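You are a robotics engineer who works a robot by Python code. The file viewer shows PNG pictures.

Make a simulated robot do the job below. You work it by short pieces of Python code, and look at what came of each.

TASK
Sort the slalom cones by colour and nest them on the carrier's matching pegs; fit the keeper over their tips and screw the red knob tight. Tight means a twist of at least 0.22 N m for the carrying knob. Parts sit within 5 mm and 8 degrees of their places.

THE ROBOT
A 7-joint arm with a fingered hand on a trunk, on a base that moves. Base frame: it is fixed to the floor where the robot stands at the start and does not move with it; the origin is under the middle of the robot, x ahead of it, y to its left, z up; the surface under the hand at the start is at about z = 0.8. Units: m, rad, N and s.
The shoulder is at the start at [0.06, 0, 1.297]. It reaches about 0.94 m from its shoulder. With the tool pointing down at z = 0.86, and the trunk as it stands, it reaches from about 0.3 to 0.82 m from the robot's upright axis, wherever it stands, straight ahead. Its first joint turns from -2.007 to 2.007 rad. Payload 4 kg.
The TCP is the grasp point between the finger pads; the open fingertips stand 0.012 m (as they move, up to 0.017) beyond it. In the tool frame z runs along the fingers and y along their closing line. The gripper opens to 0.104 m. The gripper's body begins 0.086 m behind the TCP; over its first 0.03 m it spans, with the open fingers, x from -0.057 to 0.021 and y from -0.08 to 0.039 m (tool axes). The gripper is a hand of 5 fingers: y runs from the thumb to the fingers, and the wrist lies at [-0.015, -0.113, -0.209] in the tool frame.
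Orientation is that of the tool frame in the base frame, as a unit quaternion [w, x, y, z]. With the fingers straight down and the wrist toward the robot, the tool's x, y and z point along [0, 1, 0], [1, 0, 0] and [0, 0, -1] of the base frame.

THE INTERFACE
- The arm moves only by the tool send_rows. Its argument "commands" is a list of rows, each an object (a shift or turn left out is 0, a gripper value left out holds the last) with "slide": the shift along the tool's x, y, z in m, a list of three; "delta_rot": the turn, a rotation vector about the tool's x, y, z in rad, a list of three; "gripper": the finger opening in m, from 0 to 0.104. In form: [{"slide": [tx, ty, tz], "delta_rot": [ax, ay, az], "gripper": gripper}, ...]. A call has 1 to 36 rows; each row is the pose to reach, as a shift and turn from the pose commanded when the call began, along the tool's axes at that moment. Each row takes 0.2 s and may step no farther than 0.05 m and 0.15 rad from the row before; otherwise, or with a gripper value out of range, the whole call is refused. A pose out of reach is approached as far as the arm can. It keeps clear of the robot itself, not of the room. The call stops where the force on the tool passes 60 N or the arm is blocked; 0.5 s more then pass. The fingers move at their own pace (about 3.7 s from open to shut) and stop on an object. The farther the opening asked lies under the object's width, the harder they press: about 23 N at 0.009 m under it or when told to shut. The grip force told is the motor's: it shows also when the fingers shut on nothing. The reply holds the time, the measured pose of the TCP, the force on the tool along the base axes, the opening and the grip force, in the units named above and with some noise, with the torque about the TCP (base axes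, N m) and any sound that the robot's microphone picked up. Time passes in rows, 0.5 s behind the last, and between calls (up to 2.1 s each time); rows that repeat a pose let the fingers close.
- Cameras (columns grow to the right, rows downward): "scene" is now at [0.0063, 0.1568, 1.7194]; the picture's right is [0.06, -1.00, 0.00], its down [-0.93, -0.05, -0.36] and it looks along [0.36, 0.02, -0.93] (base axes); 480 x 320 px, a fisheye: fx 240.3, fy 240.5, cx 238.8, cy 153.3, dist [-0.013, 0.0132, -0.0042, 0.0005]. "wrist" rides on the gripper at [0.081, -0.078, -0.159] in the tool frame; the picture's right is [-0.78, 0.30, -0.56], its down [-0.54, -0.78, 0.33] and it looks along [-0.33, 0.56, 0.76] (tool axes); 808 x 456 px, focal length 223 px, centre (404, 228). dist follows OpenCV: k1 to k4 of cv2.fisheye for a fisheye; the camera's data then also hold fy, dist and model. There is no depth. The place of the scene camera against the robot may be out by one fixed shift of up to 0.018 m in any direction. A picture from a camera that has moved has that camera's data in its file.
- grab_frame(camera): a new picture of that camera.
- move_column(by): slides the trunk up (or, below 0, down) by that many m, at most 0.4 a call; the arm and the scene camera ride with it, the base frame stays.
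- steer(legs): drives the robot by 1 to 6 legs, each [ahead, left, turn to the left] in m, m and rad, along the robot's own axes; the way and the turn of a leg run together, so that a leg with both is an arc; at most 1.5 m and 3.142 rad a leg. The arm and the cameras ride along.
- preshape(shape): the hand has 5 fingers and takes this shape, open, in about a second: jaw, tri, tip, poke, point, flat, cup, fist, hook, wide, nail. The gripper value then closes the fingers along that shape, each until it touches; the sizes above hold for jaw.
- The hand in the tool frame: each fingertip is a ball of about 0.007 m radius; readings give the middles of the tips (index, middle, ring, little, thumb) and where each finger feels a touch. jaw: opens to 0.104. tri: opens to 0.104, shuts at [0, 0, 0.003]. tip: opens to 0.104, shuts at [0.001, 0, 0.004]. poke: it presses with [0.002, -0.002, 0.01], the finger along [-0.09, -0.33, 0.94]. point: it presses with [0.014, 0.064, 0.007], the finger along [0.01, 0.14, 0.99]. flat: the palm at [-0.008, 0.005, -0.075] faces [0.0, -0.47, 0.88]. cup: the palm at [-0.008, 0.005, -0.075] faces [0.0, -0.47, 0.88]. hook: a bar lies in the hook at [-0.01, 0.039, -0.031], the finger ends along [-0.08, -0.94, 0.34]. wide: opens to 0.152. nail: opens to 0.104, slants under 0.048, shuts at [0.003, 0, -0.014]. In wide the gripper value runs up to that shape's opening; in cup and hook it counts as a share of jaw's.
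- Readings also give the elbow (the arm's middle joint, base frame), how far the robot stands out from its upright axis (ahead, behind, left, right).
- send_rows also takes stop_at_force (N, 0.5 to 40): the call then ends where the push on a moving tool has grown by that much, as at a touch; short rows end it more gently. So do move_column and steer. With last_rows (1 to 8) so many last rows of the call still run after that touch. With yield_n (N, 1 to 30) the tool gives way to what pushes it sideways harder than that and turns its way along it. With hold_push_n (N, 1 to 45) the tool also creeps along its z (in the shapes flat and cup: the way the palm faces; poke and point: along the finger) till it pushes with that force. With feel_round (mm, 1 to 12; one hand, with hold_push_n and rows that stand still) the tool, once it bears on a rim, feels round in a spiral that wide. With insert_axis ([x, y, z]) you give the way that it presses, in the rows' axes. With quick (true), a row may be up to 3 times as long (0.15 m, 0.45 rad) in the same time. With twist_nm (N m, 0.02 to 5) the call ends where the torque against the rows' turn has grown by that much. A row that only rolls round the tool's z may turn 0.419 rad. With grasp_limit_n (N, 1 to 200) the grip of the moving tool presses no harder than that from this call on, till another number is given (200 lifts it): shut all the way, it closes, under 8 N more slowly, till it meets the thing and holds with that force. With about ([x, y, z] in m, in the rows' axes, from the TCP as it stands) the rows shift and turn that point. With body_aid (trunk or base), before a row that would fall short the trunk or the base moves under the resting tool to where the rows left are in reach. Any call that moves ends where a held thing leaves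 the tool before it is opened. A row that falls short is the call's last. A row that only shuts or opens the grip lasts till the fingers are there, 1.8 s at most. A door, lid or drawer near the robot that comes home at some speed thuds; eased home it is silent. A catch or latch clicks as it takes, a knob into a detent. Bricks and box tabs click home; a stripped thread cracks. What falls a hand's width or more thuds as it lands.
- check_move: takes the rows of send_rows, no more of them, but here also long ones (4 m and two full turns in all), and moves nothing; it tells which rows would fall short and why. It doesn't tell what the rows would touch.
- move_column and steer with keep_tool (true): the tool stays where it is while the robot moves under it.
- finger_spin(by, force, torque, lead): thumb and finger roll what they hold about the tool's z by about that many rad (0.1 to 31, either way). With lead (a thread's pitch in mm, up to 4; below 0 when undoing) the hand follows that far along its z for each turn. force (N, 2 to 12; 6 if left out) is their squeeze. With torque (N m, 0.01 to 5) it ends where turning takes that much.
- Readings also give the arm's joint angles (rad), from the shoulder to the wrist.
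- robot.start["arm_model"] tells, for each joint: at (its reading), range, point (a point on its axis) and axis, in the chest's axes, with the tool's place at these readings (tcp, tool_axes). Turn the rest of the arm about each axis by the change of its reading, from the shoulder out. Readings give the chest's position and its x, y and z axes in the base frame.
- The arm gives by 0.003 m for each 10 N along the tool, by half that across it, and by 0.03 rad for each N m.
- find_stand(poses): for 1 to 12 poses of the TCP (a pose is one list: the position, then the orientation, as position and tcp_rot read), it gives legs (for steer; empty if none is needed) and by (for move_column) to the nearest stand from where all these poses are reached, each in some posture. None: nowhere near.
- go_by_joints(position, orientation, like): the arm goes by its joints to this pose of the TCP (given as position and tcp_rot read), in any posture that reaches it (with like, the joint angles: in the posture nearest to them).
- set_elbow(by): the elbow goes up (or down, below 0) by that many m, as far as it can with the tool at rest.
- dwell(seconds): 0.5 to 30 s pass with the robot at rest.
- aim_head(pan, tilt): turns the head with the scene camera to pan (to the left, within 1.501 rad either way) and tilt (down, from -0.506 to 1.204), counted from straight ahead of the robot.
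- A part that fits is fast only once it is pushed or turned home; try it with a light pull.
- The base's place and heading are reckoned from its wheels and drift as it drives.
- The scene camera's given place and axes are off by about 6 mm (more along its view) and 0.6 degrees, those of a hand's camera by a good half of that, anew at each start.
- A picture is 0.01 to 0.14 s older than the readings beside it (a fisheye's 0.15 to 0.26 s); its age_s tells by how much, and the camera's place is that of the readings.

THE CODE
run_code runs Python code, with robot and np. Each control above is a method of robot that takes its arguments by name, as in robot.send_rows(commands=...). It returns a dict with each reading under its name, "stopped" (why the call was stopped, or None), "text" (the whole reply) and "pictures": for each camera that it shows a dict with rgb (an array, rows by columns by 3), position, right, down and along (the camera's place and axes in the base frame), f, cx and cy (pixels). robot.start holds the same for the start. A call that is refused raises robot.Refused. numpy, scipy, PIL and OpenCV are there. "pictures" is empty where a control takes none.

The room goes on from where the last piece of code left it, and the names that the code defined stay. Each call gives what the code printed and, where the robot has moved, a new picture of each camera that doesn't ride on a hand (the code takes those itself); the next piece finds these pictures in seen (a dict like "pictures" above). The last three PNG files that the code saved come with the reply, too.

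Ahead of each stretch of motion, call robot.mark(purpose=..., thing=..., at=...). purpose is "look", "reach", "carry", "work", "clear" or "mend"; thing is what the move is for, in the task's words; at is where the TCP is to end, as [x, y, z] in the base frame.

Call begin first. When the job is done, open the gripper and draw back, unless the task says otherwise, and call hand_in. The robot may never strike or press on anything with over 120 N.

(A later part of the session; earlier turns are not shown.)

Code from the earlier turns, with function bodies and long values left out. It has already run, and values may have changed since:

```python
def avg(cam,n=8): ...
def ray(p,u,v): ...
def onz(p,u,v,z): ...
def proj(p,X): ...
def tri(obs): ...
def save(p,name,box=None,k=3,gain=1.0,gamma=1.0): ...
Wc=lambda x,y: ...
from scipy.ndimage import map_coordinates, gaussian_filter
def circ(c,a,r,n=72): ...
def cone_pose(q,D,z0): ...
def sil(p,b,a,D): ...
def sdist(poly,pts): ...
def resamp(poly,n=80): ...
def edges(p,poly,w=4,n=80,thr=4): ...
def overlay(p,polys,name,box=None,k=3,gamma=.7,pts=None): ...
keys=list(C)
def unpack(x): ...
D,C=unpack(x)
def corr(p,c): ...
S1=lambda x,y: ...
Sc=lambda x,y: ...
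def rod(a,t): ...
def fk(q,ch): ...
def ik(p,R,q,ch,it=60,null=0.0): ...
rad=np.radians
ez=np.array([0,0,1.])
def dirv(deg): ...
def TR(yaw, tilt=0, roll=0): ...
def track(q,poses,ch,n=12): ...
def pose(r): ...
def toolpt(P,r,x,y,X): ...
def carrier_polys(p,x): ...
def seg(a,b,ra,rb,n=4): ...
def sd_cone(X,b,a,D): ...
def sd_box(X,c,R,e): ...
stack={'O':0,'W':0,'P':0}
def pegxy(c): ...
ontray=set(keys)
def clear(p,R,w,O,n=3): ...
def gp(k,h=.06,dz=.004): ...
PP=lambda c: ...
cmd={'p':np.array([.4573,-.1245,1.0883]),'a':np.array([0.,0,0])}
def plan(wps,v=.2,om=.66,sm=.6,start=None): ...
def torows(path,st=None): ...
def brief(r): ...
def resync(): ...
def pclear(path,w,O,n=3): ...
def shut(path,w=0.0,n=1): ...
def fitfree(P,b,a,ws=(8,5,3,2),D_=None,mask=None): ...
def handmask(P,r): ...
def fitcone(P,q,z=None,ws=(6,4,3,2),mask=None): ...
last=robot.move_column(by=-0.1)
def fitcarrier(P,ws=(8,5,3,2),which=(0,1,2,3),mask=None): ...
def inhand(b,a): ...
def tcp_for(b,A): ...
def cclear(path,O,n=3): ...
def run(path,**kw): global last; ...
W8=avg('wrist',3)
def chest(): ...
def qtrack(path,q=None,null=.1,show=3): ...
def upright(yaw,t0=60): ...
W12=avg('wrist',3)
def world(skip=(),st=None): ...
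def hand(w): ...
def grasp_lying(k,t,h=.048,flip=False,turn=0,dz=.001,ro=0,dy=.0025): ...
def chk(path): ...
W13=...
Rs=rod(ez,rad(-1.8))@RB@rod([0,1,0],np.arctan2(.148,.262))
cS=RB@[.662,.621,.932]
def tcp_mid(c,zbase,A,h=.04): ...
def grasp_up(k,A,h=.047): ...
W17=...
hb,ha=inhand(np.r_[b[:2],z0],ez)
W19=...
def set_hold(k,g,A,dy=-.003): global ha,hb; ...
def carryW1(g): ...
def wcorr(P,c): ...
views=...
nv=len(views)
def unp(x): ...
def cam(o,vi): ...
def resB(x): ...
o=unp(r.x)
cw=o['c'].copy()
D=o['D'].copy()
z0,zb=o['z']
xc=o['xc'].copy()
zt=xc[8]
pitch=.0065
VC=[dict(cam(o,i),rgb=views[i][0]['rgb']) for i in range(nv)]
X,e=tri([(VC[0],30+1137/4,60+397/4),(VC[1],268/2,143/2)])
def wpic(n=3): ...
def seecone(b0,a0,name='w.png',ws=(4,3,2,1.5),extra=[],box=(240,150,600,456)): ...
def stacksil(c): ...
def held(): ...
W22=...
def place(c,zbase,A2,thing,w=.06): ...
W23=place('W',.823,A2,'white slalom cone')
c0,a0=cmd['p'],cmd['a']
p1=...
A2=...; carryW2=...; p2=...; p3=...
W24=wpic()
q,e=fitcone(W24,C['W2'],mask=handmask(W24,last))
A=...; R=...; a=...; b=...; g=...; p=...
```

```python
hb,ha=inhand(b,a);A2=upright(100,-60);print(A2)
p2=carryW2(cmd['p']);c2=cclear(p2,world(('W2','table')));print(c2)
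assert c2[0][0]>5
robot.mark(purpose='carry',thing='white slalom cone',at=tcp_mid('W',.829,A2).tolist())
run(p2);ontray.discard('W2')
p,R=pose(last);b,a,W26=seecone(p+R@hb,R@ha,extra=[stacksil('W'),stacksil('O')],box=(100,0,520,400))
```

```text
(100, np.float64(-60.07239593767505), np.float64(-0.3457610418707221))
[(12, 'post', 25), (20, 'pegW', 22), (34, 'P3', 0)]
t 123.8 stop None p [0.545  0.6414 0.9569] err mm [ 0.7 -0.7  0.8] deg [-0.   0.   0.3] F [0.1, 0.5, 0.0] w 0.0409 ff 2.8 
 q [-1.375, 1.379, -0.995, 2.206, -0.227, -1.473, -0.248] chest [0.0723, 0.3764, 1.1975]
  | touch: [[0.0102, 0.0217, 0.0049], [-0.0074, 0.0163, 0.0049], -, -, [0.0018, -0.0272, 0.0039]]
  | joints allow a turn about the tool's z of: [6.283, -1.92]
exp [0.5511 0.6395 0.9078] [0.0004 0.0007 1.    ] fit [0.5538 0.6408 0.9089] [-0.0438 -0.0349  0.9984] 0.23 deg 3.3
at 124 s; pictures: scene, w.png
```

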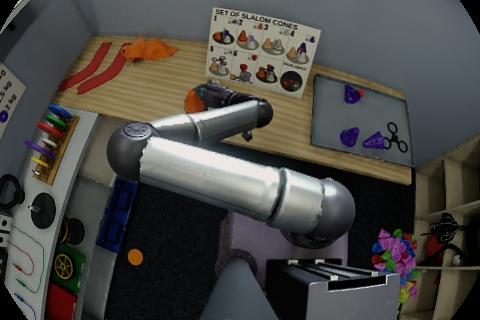

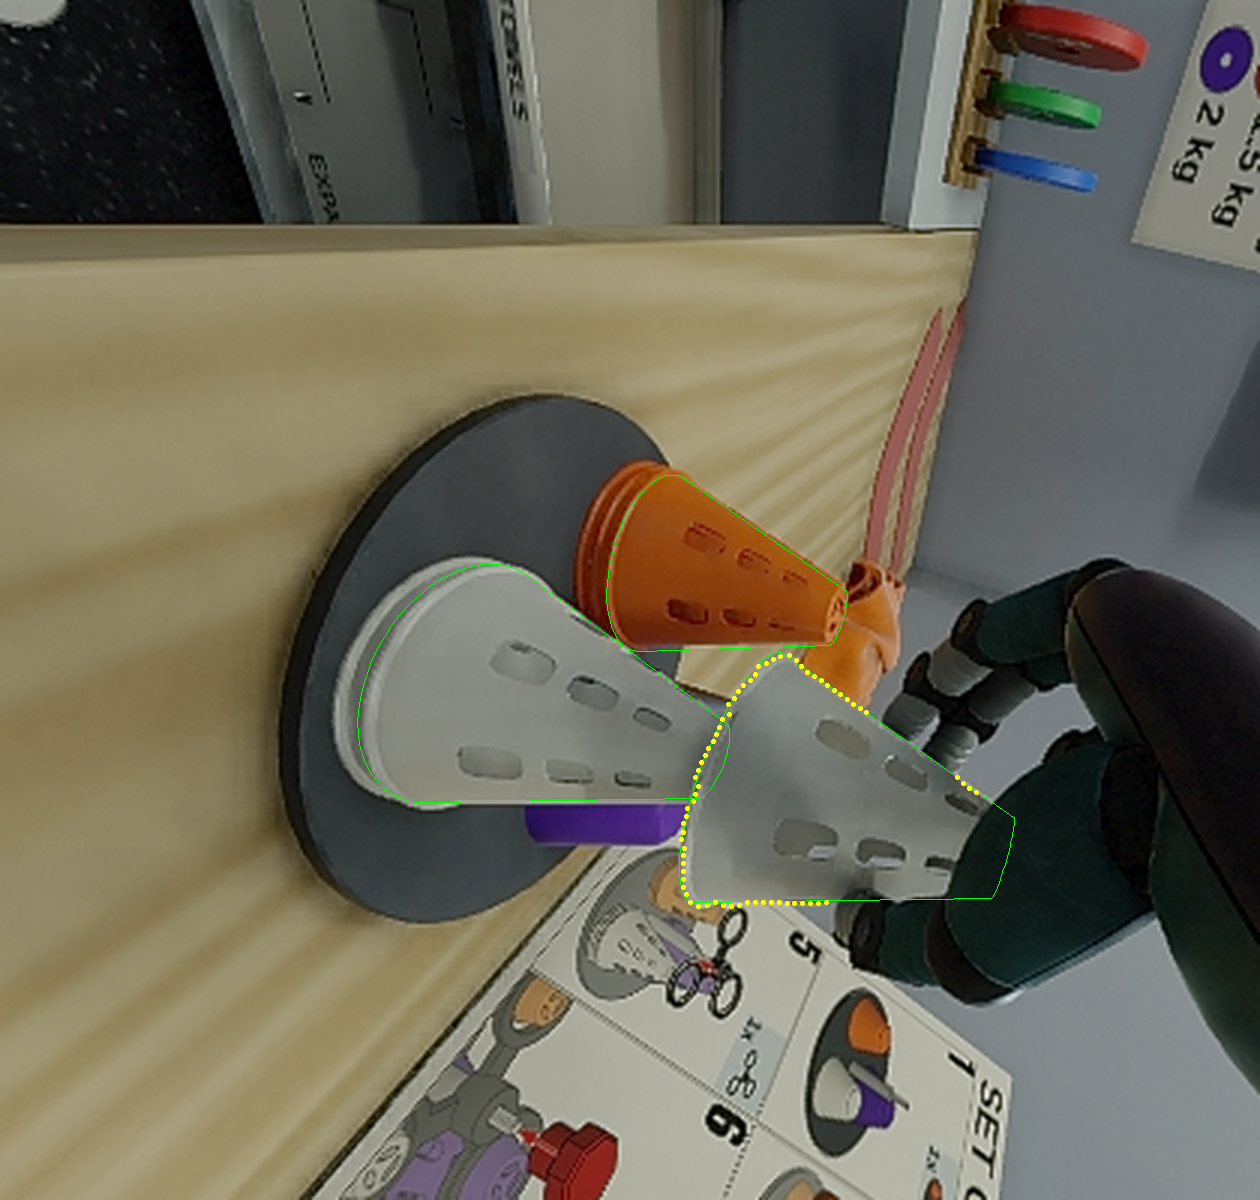

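```python
W27=place('W',.829,A2,'white slalom cone',w=.062)
overlay(W27,[stacksil(k)(W27) for k in 'OW'],'w.png',(100,0,520,400),3)
A=(35,0,0);g=grasp_up('P3',A,.046);print(clear(g,TR(*A),.068,world(),5))
c0,a0=cmd['p'],cmd['a']
p1=plan([(c0+[-.02,-.008,.07],a0+[-2,3,0],{'v':.12,'g':.068}),(g+[0,.03,.11],(37,-3,0)),(g+[0,0,.055],A,{'v':.1})])
cl=pclear(p1,.066,world(),5);print(len(p1),cl)
if chk(p1+[(g,np.array(A),None)]) and cl[0][0]>4:
    robot.mark(purpose='reach',thing='purple slalom cone',at=g.tolist())
    run(p1)
    W28=wpic()
    q,e=fitcone(W28,C['P3'],mask=handmask(W28,last));print(q,q-C['P3'],e)
    overlay(W28,[sil(W28,*cone_pose(C[k],D,z0),D) for k in ('P1','P2')]+[sil(W28,*cone_pose(q,D,z0),D)],'w0.png',None,2)
```

```text
[(28, 'fing', 'post', 3), (32, 'fing', 'pegO', 7)]
every row is in reach
t 125.7 stop None p [0.546  0.6441 0.8774] err mm [ 1.7  2.  -0.7] deg [-0.   0.1 -0. ] F [-0.4, -0.3, -0.5] w 0.0409 ff 3.1 
 q [-1.318, 1.546, -0.829, 2.082, -0.051, -1.487, -0.332] chest [0.0724, 0.3765, 1.1973]
  | touch: [[0.0101, 0.022, 0.0052], [-0.0068, 0.0166, 0.006], -, -, [0.0018, -0.0268, 0.0041]]
  | joints allow a turn about the tool's z of: [5.76, -1.745]
t 126.9 stop None p [0.5459 0.6441 0.8774] err mm [-0.1  0.   0. ] deg [-0.1  0.2  0.1] F [-0.2, -0.5, 0.9] w 0.0624 ff 0.1 
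 q [-1.318, 1.546, -0.829, 2.082, -0.051, -1.487, -0.332] chest [0.0724, 0.3764, 1.1973]
  | mean force: [-0.04, 0.23, 0.04]
  | joints allow a turn about the tool's z of: [5.76, -1.745]
[(9, 'fing', 'P3'), (10, 'curl', 'P3'), (36, 'fing', 'P2'), (38, 'fing', 'rim'), (40, 'fing', 'table')]
22 [(8, 'fing', 'pegW', 0), (20, 'curl', 'pegW', 0), (27, 'fing', 'P3', 21), (36, 'fing', 'post', 2), (59, 'curl', 'P3', 21)]
every row is in reach
t 132.2 stop None p [0.4808 0.1088 0.9086] err mm [-1.9 -2.3  0.2] deg [-0.   0.2  0.1] F [-0.1, -0.3, 0.4] w 0.068 ff 0.0 
 q [0.103, 1.388, -1.173, 1.782, -1.274, -1.656, 0.641] chest [0.073, 0.3738, 1.1982]
  | joints allow a turn about the tool's z of: [4.887, -4.014]
[0.4826 0.1111] [0.0012 0.0008] 0.44332977292013215
at 132 s; pictures: scene, w.png, w0.png
```

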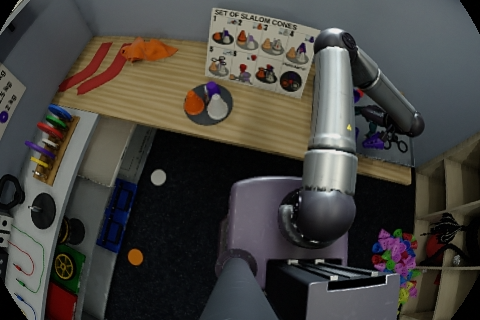

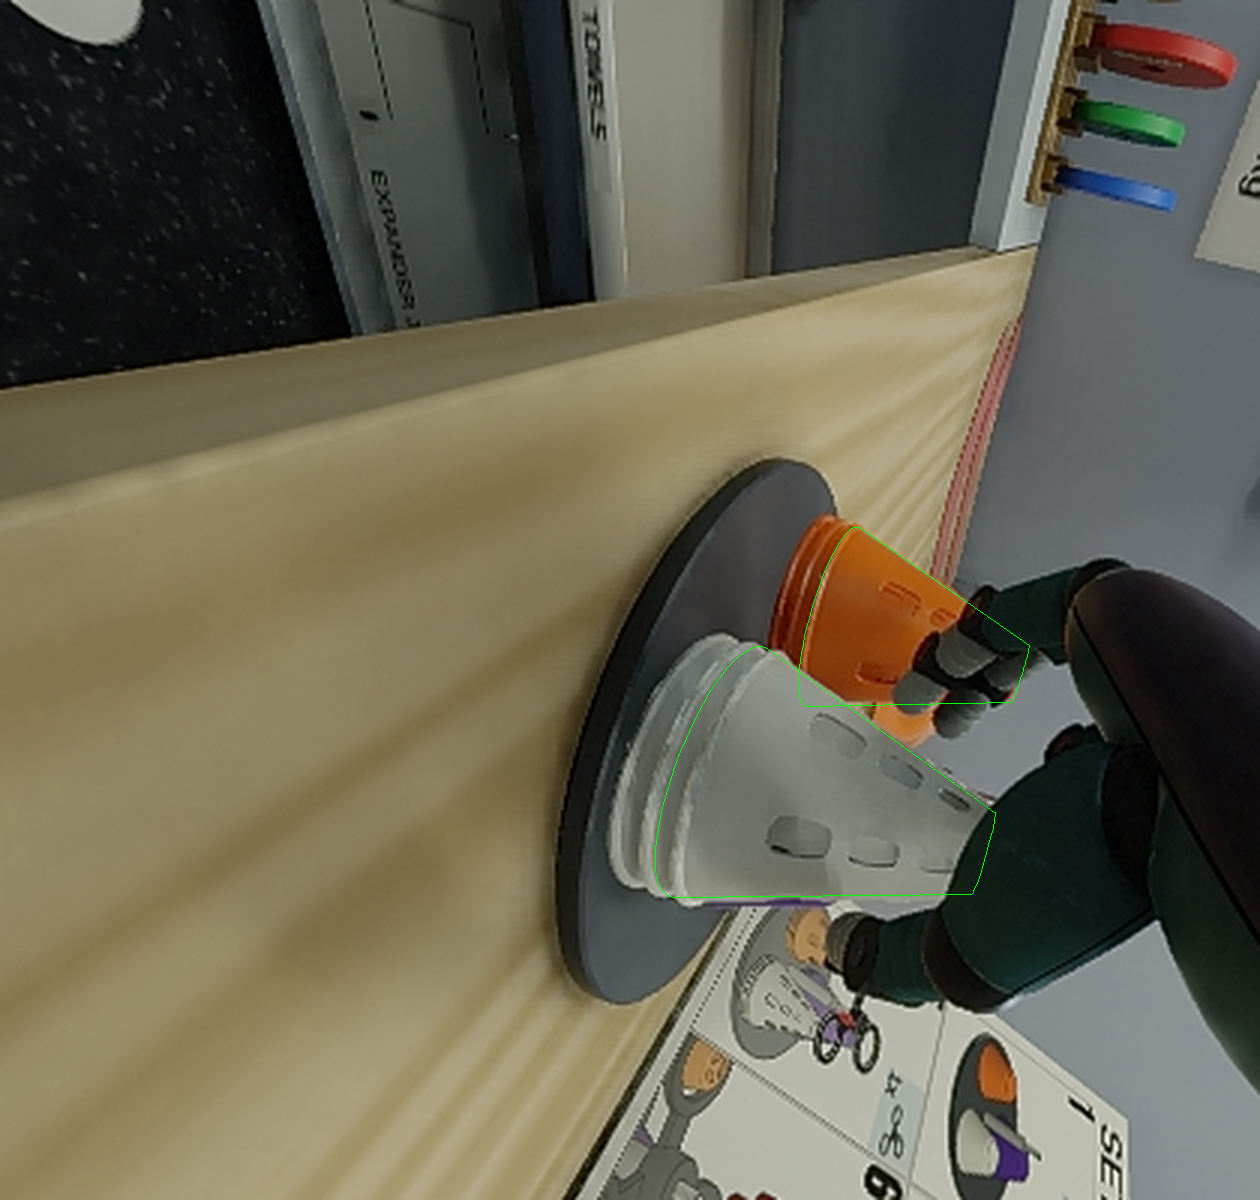

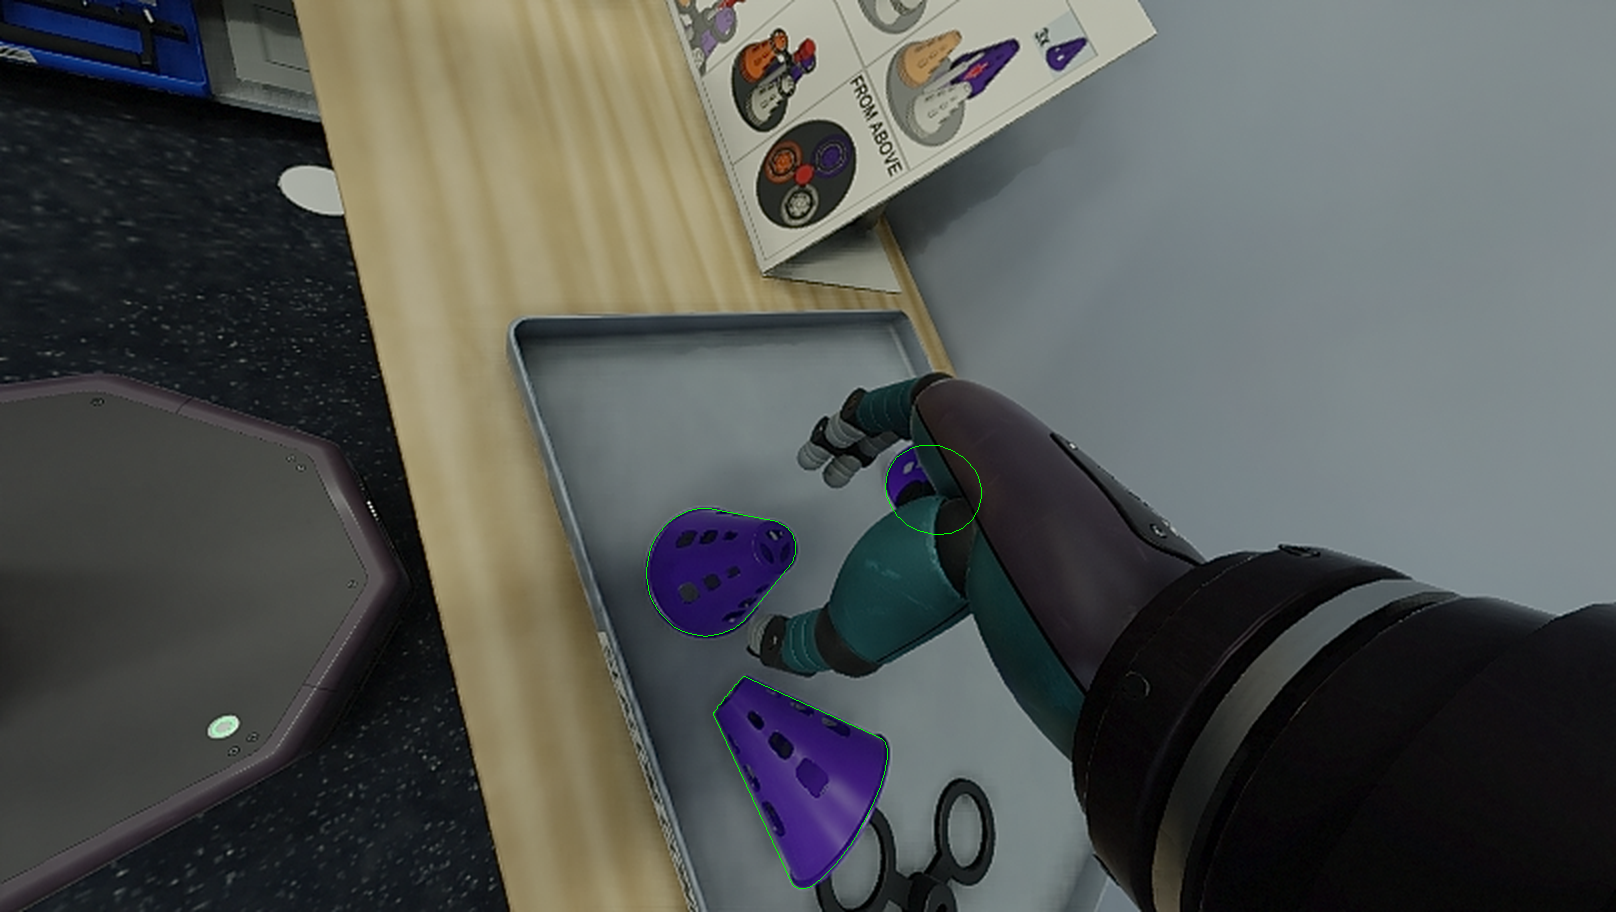

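```python
overlay(W27,[proj(W27,circ(np.r_[pegxy(c),zt+i*pitch],ez,D[0])) for c in 'OW' for i in range(3)],'w.png',(270,150,450,320),8,gamma=.6)
overlay(W26,[proj(W26,circ(np.r_[pegxy(c),zt+i*pitch],ez,D[0])) for c in 'OW' for i in range(3)],'w0.png',(190,140,390,290),7,gamma=.6)
b,a,e,E=fitfree(W27,np.r_[pegxy('W'),zt+.018],ez,ws=(3,2,1.5,1.5),mask=lambda E:E[:,0]<410);print(b,a,e,pegxy('W'))
b,a,e,E=fitfree(W26,np.r_[pegxy('W'),zt+.008],ez,ws=(2,1.5,1.5),mask=lambda E:E[:,0]<325);print(b,a,e)
for P in (W22,W23,W26):
    b,a,e,E=fitfree(P,np.r_[pegxy('O'),zt+.013],ez,ws=(2,1.5,1.5));print(b,a,e,pegxy('O'))
save(W27,'s.png',(270,150,450,320),8,gamma=.6)
```

```text
[0.5506 0.6399 0.8272] [0.0293 0.0192 0.9994] 0.25315422014579525 [0.5504 0.6403]
[0.55   0.6399 0.8187] [ 0.0064 -0.0081  0.9999] 0.21668885910130697
[0.5656 0.7342 0.8233] [-0.001   0.0027  1.    ] 0.24106118661875087 [0.5664 0.736 ]
[0.566  0.7352 0.8227] [0.034  0.0286 0.999 ] 0.22246834261351012 [0.5664 0.736 ]
[0.5639 0.7348 0.8222] [0.0283 0.0426 0.9987] 0.24114457222244567 [0.5664 0.736 ]
at 132 s; pictures: w.png, w0.png, s.png
```

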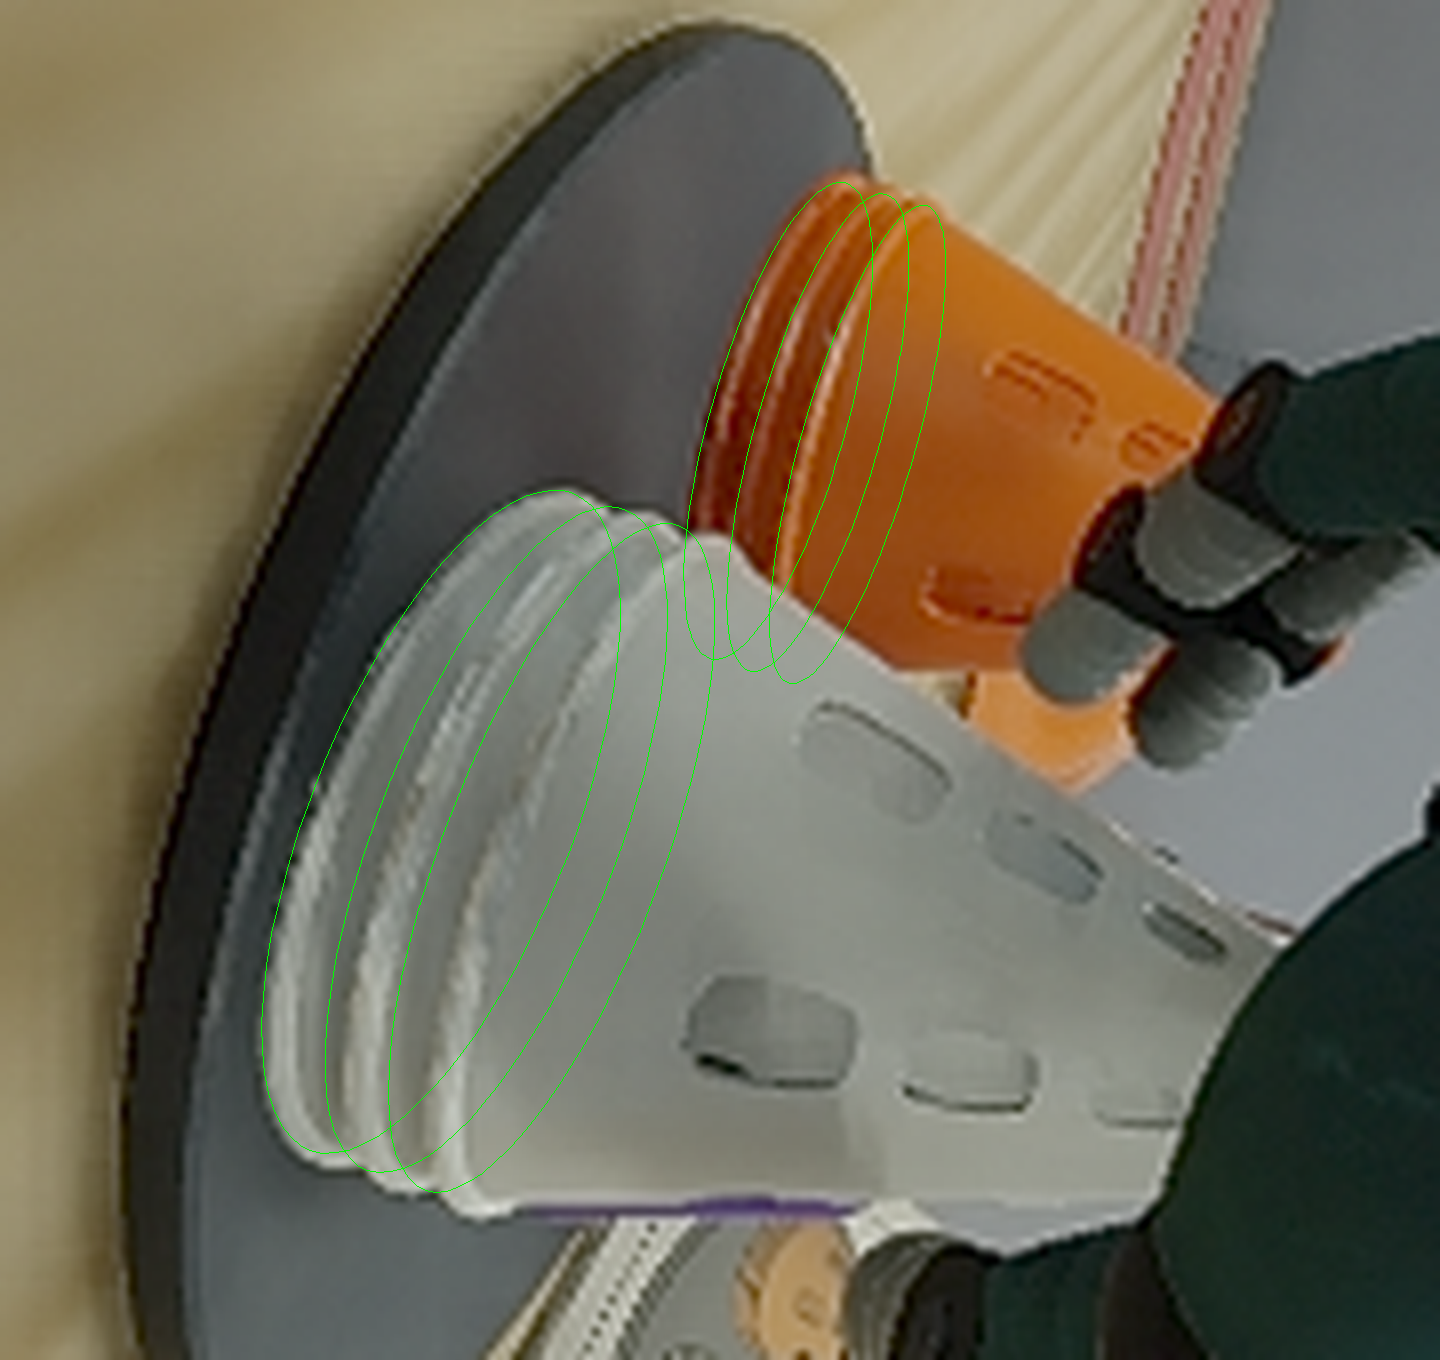

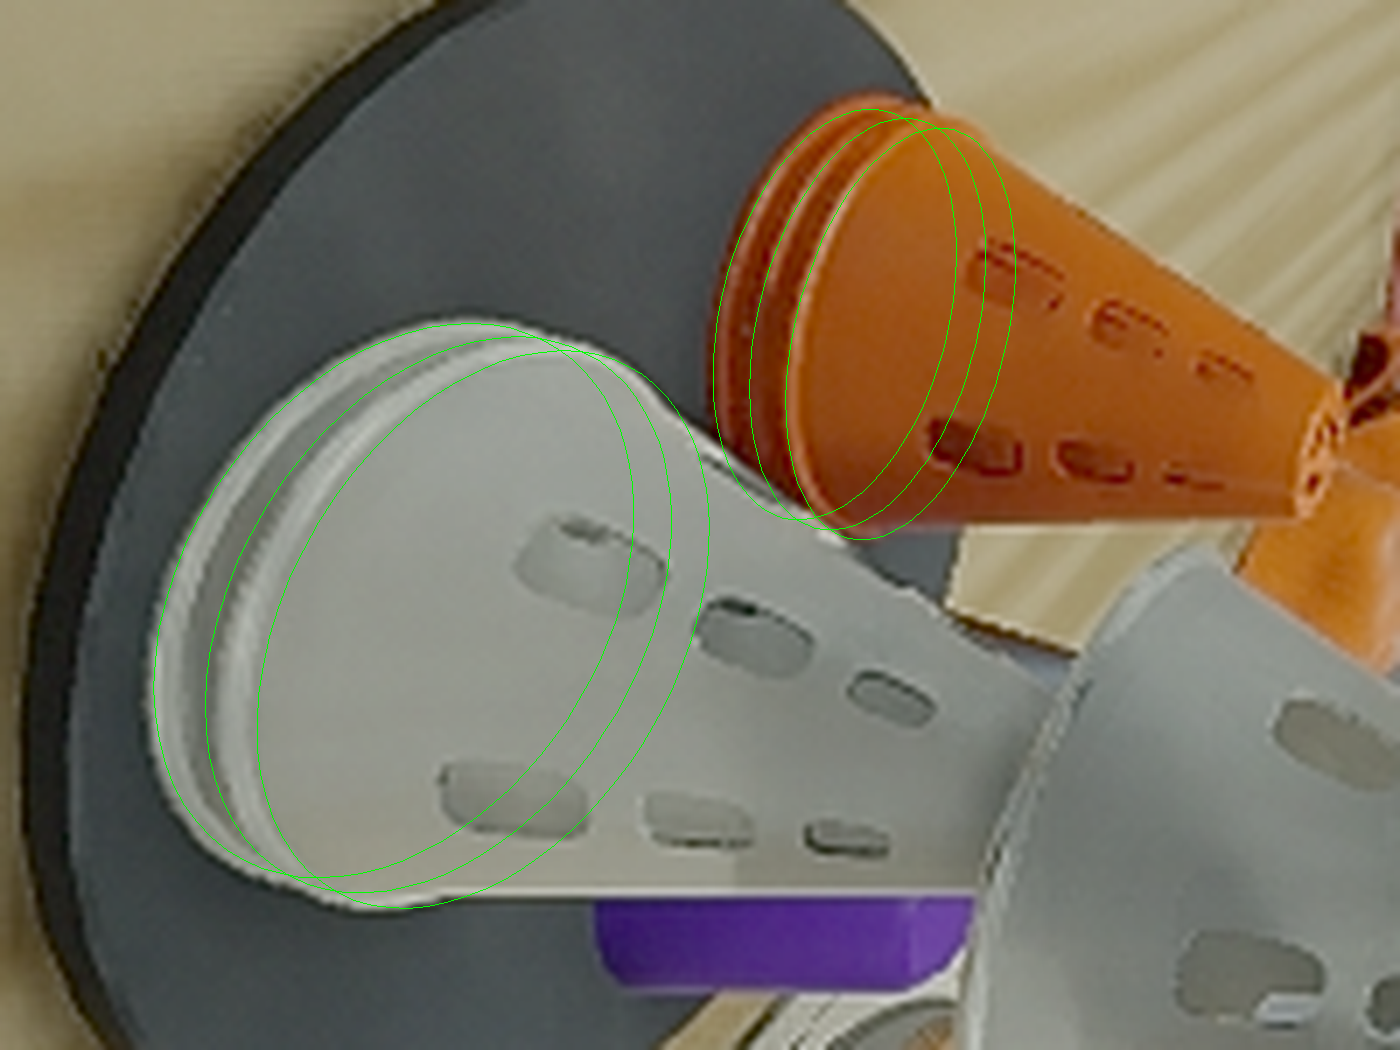

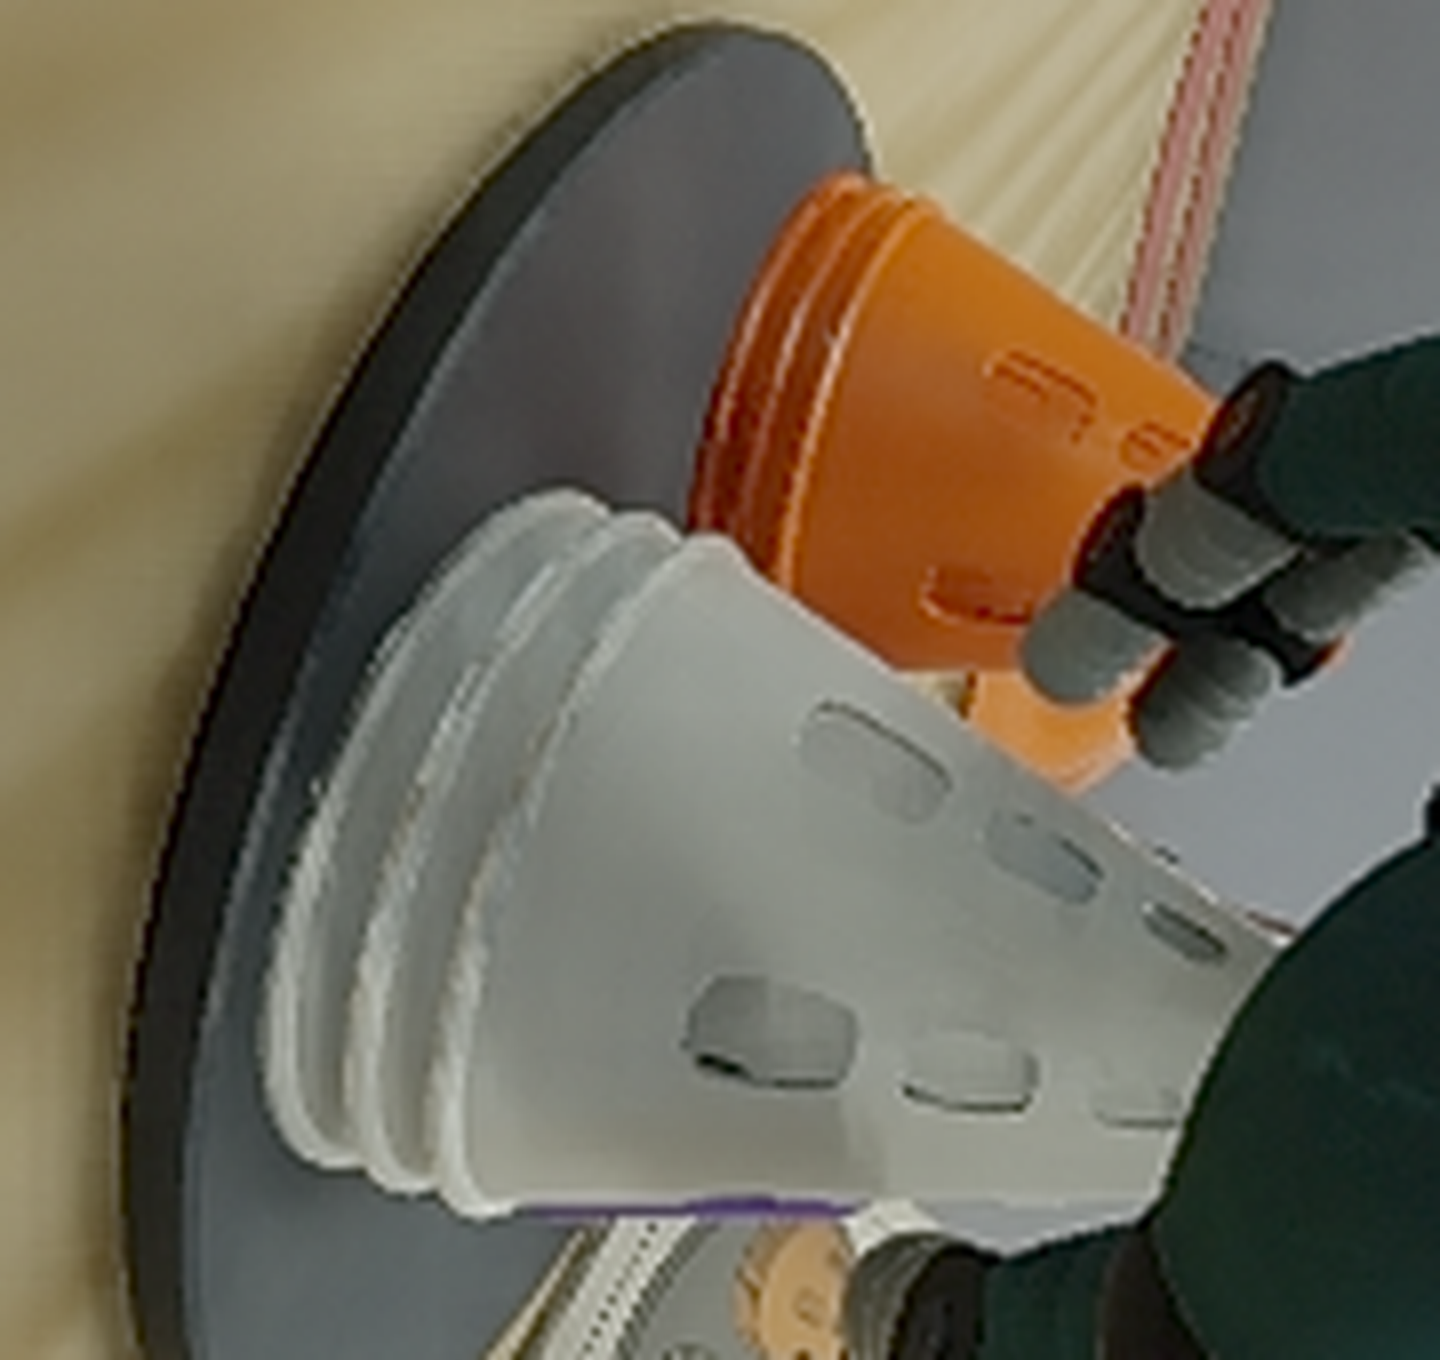

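```python
def rect(P,origin,ux,uy,W_,H_,res):
    xs,ys=np.meshgrid(np.arange(W_)*res,np.arange(H_)*res);X=origin+xs.reshape(-1,1)*ux+ys.reshape(-1,1)*uy;U=proj(P,X)
    im=np.stack([map_coordinates(np.asarray(P['rgb'],float)[...,c],[U[:,1]-.5,U[:,0]-.5],order=3).reshape(H_,W_) for c in range(3)],-1);return im
P=wcorr(W13,cw)
im=rect(P,cS-Rs[:,1]*.10+Rs[:,2]*.09,-Rs[:,1],-Rs[:,2],1400,1300,.00008);save(im,'w.png',None,1,gamma=.7)
P=wcorr(W17,cw)
im=rect(P,cS-Rs[:,1]*.09+Rs[:,2]*.08,-Rs[:,1],-Rs[:,2],800,1450,.00016);save(im,'w0.png',None,1,gamma=.7)
```

```text
at 132 s; pictures: w.png, w0.png
```

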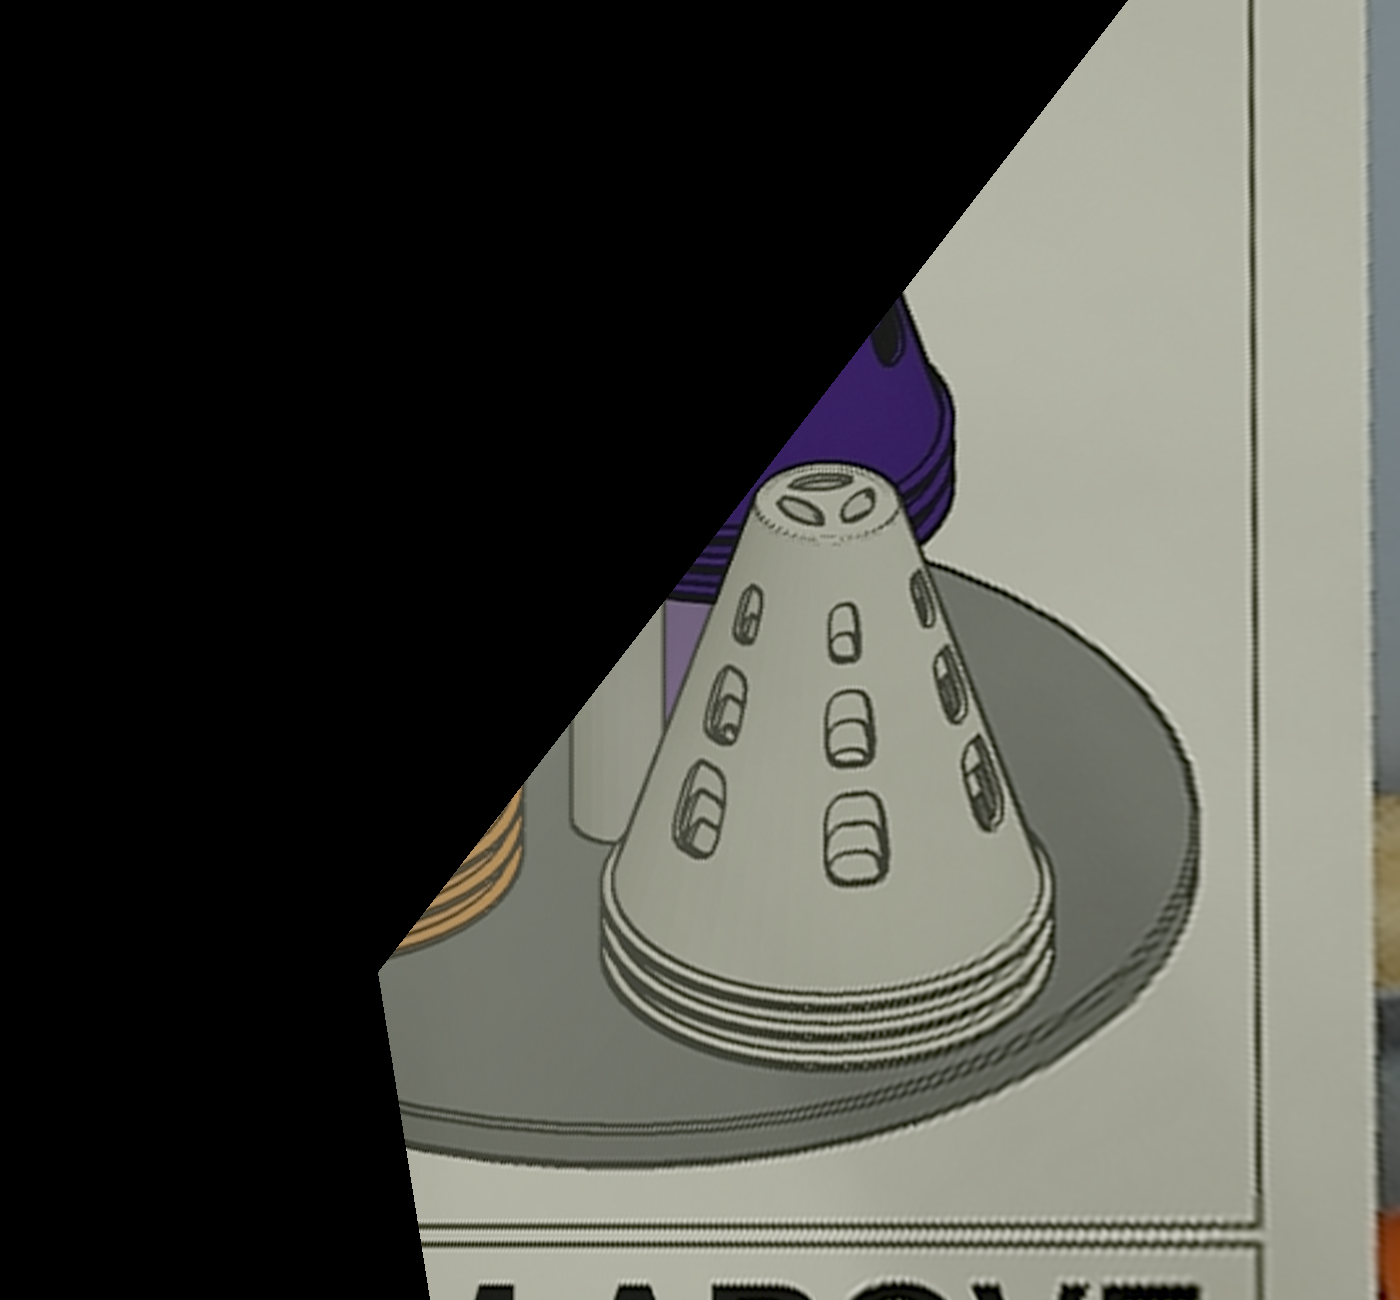

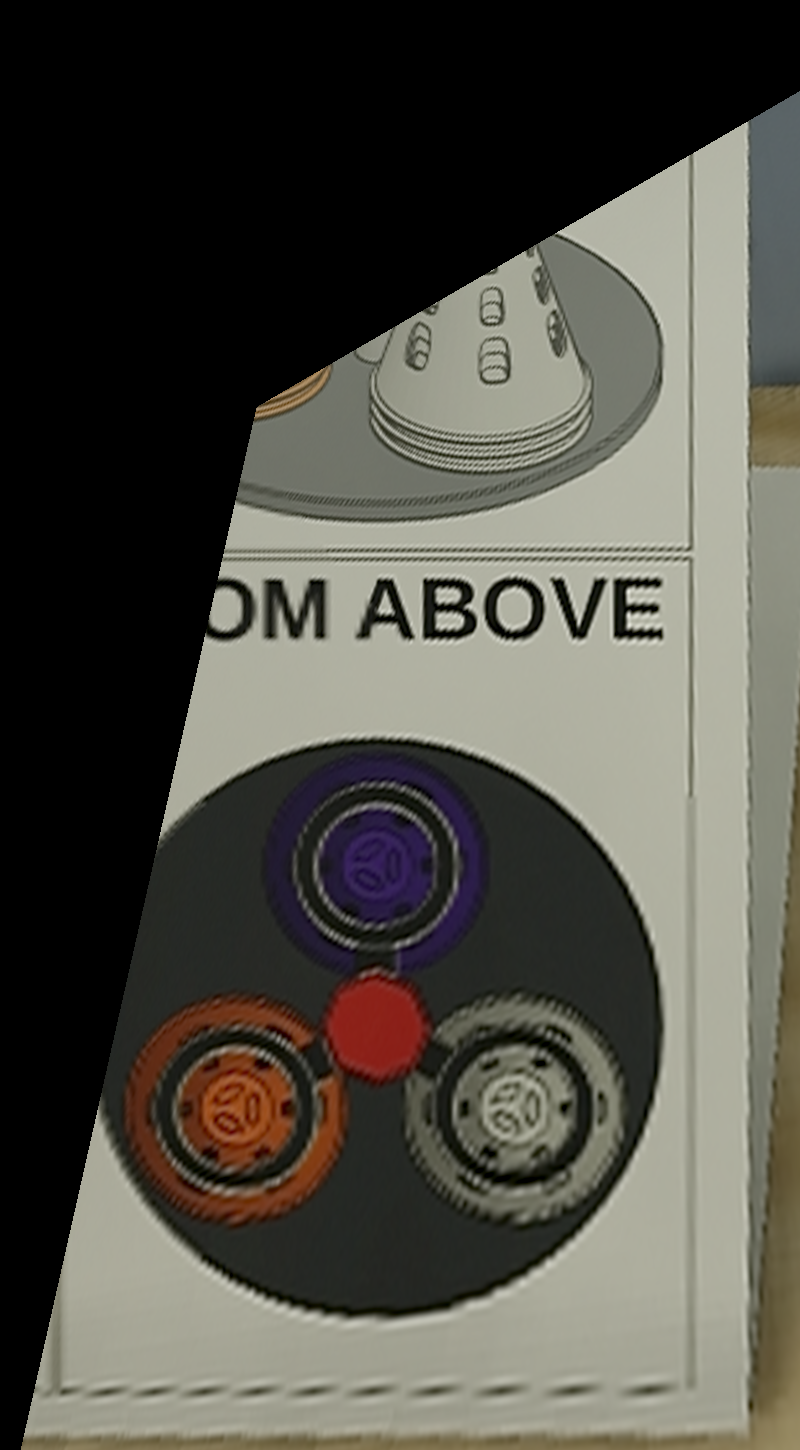

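```python
def unwrap(P,b,a=ez,u=np.array([1.,0,0])):
    u=u-a*(u@a);u/=np.linalg.norm(u);v=np.cross(a,u)
    th,h=np.meshgrid(rad(np.arange(0,360,.25)),np.linspace(.08,0,160));r=.0375+(.012-.0375)*h/.08
    N=np.cos(th)[...,None]*u+np.sin(th)[...,None]*v;X=b+h[...,None]*a+r[...,None]*N
    U=proj(P,X.reshape(-1,3));im=np.stack([map_coordinates(np.asarray(P['rgb'],float)[...,c],[U[:,1]-.5,U[:,0]-.5],order=1).reshape(th.shape) for c in range(3)],-1)
    vis=((P['position']-X)*(N+.32*a)).sum(-1)>0;im[~vis]=0;im=255*(im/255)**.7
    im[:,::120]=[0,255,0];im[-12:,::40]=[255,255,0];return im
L=[]
for P,c,z in [(wcorr(W8,cw),'O',0),(wcorr(W12,cw),'O',.0065),(W23,'O',.013),(wcorr(W19,cw),'W',0),(W26,'W',.0087),(W27,'W',.0172)]:
    L.append(unwrap(P,np.r_[pegxy(c),zt+z]))
save(np.vstack(L),'w.png',None,1)
```

```text
at 132 s; pictures: w.png
```

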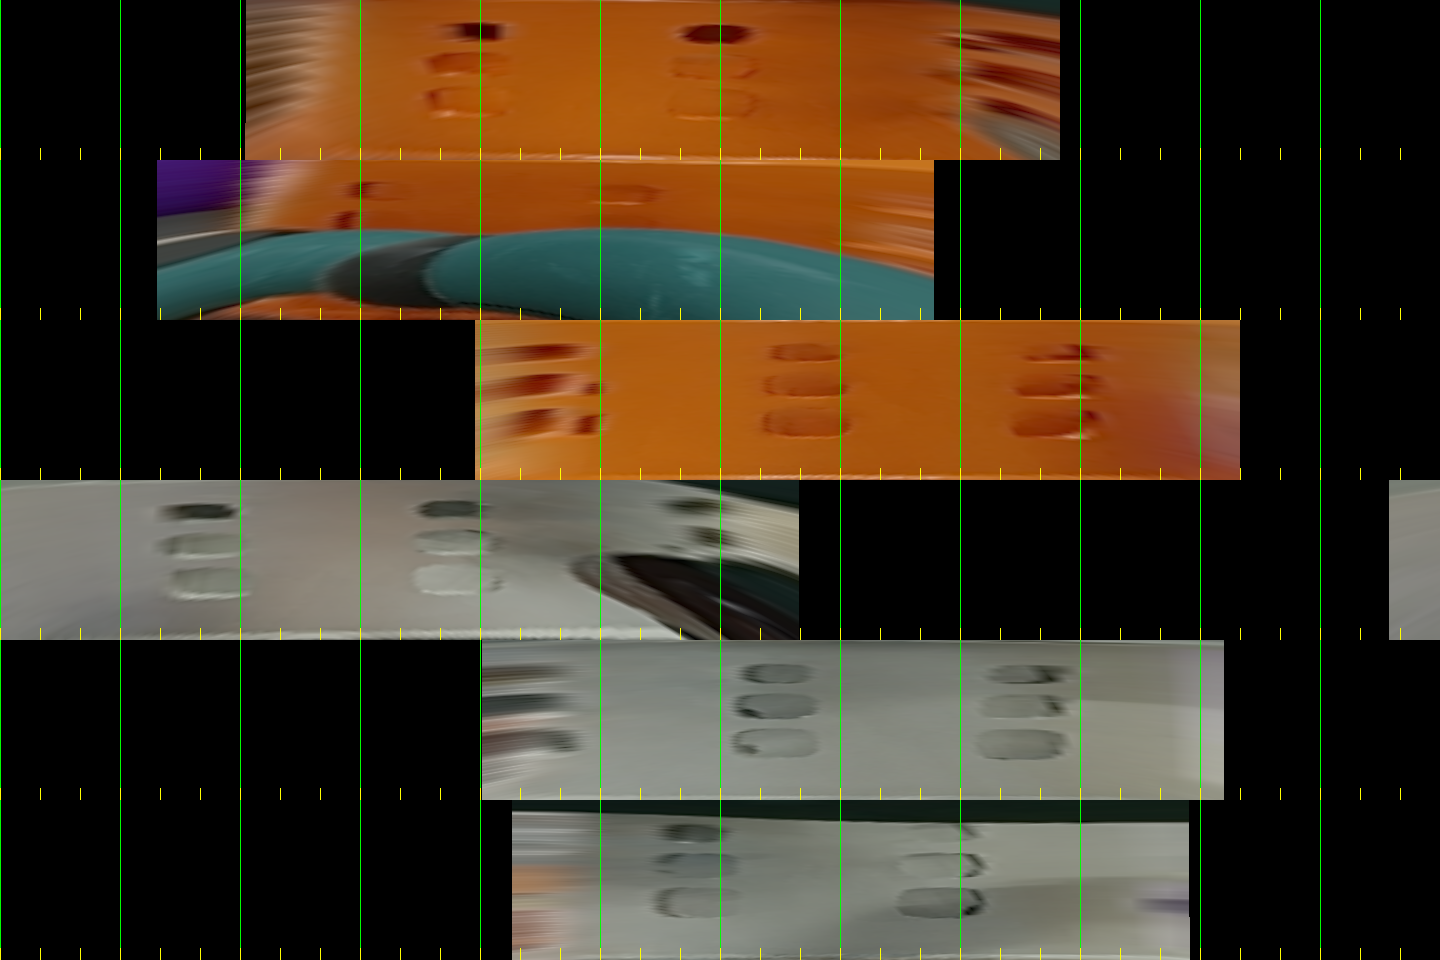

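```python
C['P3']=q;g=grasp_up('P3',A,.045)+TR(*A)[:,1]*.002
run(shut(plan([(g,A)],v=.08,sm=.4),0.0,2),grasp_limit_n=3);print(last['fingertips'])
b,a,W29=seecone(*cone_pose(C['P3'],D,z0),'w0.png')
hb,ha=inhand(np.r_[(b[:2]+C['P3'])/2,z0],ez)
A2=(45,0,0)
path=plan([(cmd['p']+[.005,.005,.075],A,{'v':.12}),(tcp_mid('P',.88,A2)+[-.002,-.10,0],A2),(tcp_mid('P',.878,A2),A2,{'v':.14}),(tcp_mid('P',.813,A2),A2,{'v':.065})])
c1,c2=pclear(path,.06,world(('P3','table','pegP'))),cclear(path[:-5],world(('P3','table')),5);print(len(path),c1,c2)
if held() and chk(path) and min(c1[0][0],c2[0][0])>5:
    robot.mark(purpose='carry',thing='purple slalom cone',at=path[-1][0].tolist())
    run(path);ontray.discard('P3')
    if last['stopped'] is None:
        robot.mark(purpose='clear',thing='purple slalom cone',at=[*pegxy('P'),0.95])
        run(shut([],.062)); stack['P']=1
    W30=wpic()
    overlay(W30,[stacksil(k)(W30) for k in 'OWP'],'w.png',(60,100,520,456),3)
```

```text
t 135.8 stop None p [0.4867 0.1139 0.8533] err mm [1.2 0.8 0.9] deg [-0.   0.2  0.1] F [0.0, 0.1, 0.9] w 0.0412 ff 3.4 
 q [0.119, 1.48, -1.084, 1.737, -1.183, -1.593, 0.607] chest [0.072, 0.3743, 1.197]
  | mean force: [-0.22, -0.12, 1.02]
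  | touch: [[0.0072, 0.0199, 0.0064], [-0.0074, 0.0215, 0.005], -, -, [-0.002, -0.0266, 0.0054]]
  | joints allow a turn about the tool's z of: [4.887, -4.189]
[[0.0087, 0.0255, 0.0035], [-0.0089, 0.0266, 0.0037], [-0.0254, -0.0068, -0.0598], [-0.0363, -0.0078, -0.0661], [-0.0006, -0.032, 0.0027]]
exp [0.4826 0.1111 0.8044] [0. 0. 1.] fit [0.4835 0.1129 0.8078] [-0.0182 -0.0183  0.9997] 0.24 deg 1.5
27 [(23, 'fing', 'post', 25), (33, 'fing', 'pegW', 26), (43, 'fing', 'P2', 0)] [(10, 'post', 21), (17, 'pegP', 21), (27, 'P2', 1), (27, 'rim', 0), (30, 'pegO', 21)]
every row is in reach
t 141.6 stop None p [0.6462 0.6773 0.8604] err mm [ 1.7  0.5 -1.5] deg [-0.  -0.1 -0. ] F [-1.9, -0.1, 1.3] w 0.0409 ff 2.9 
 q [-1.045, 1.356, -0.927, 1.527, -1.037, -0.817, 1.504] chest [0.0716, 0.3763, 1.1983]
  | touch: [[0.007, 0.0182, 0.006], [-0.0062, 0.0186, 0.0053], -, -, [-0.0008, -0.0284, 0.0047]]
  | joints allow a turn about the tool's z of: [0.524, -2.094]
t 143.8 stop None p [0.6452 0.676  0.8591] err mm [-1.  -1.3 -1.3] deg [ 0.1 -0.1 -0. ] F [-0.3, -0.2, -0.2] w 0.0636 ff 0.1 
 q [-1.044, 1.356, -0.927, 1.529, -1.033, -0.819, 1.499] chest [0.0719, 0.3765, 1.1983]
  | mean force: [-0.25, -0.04, 0.17]
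  | joints allow a turn about the tool's z of: [0.524, -2.094]
at 144 s; pictures: scene, w0.png, w.png
```

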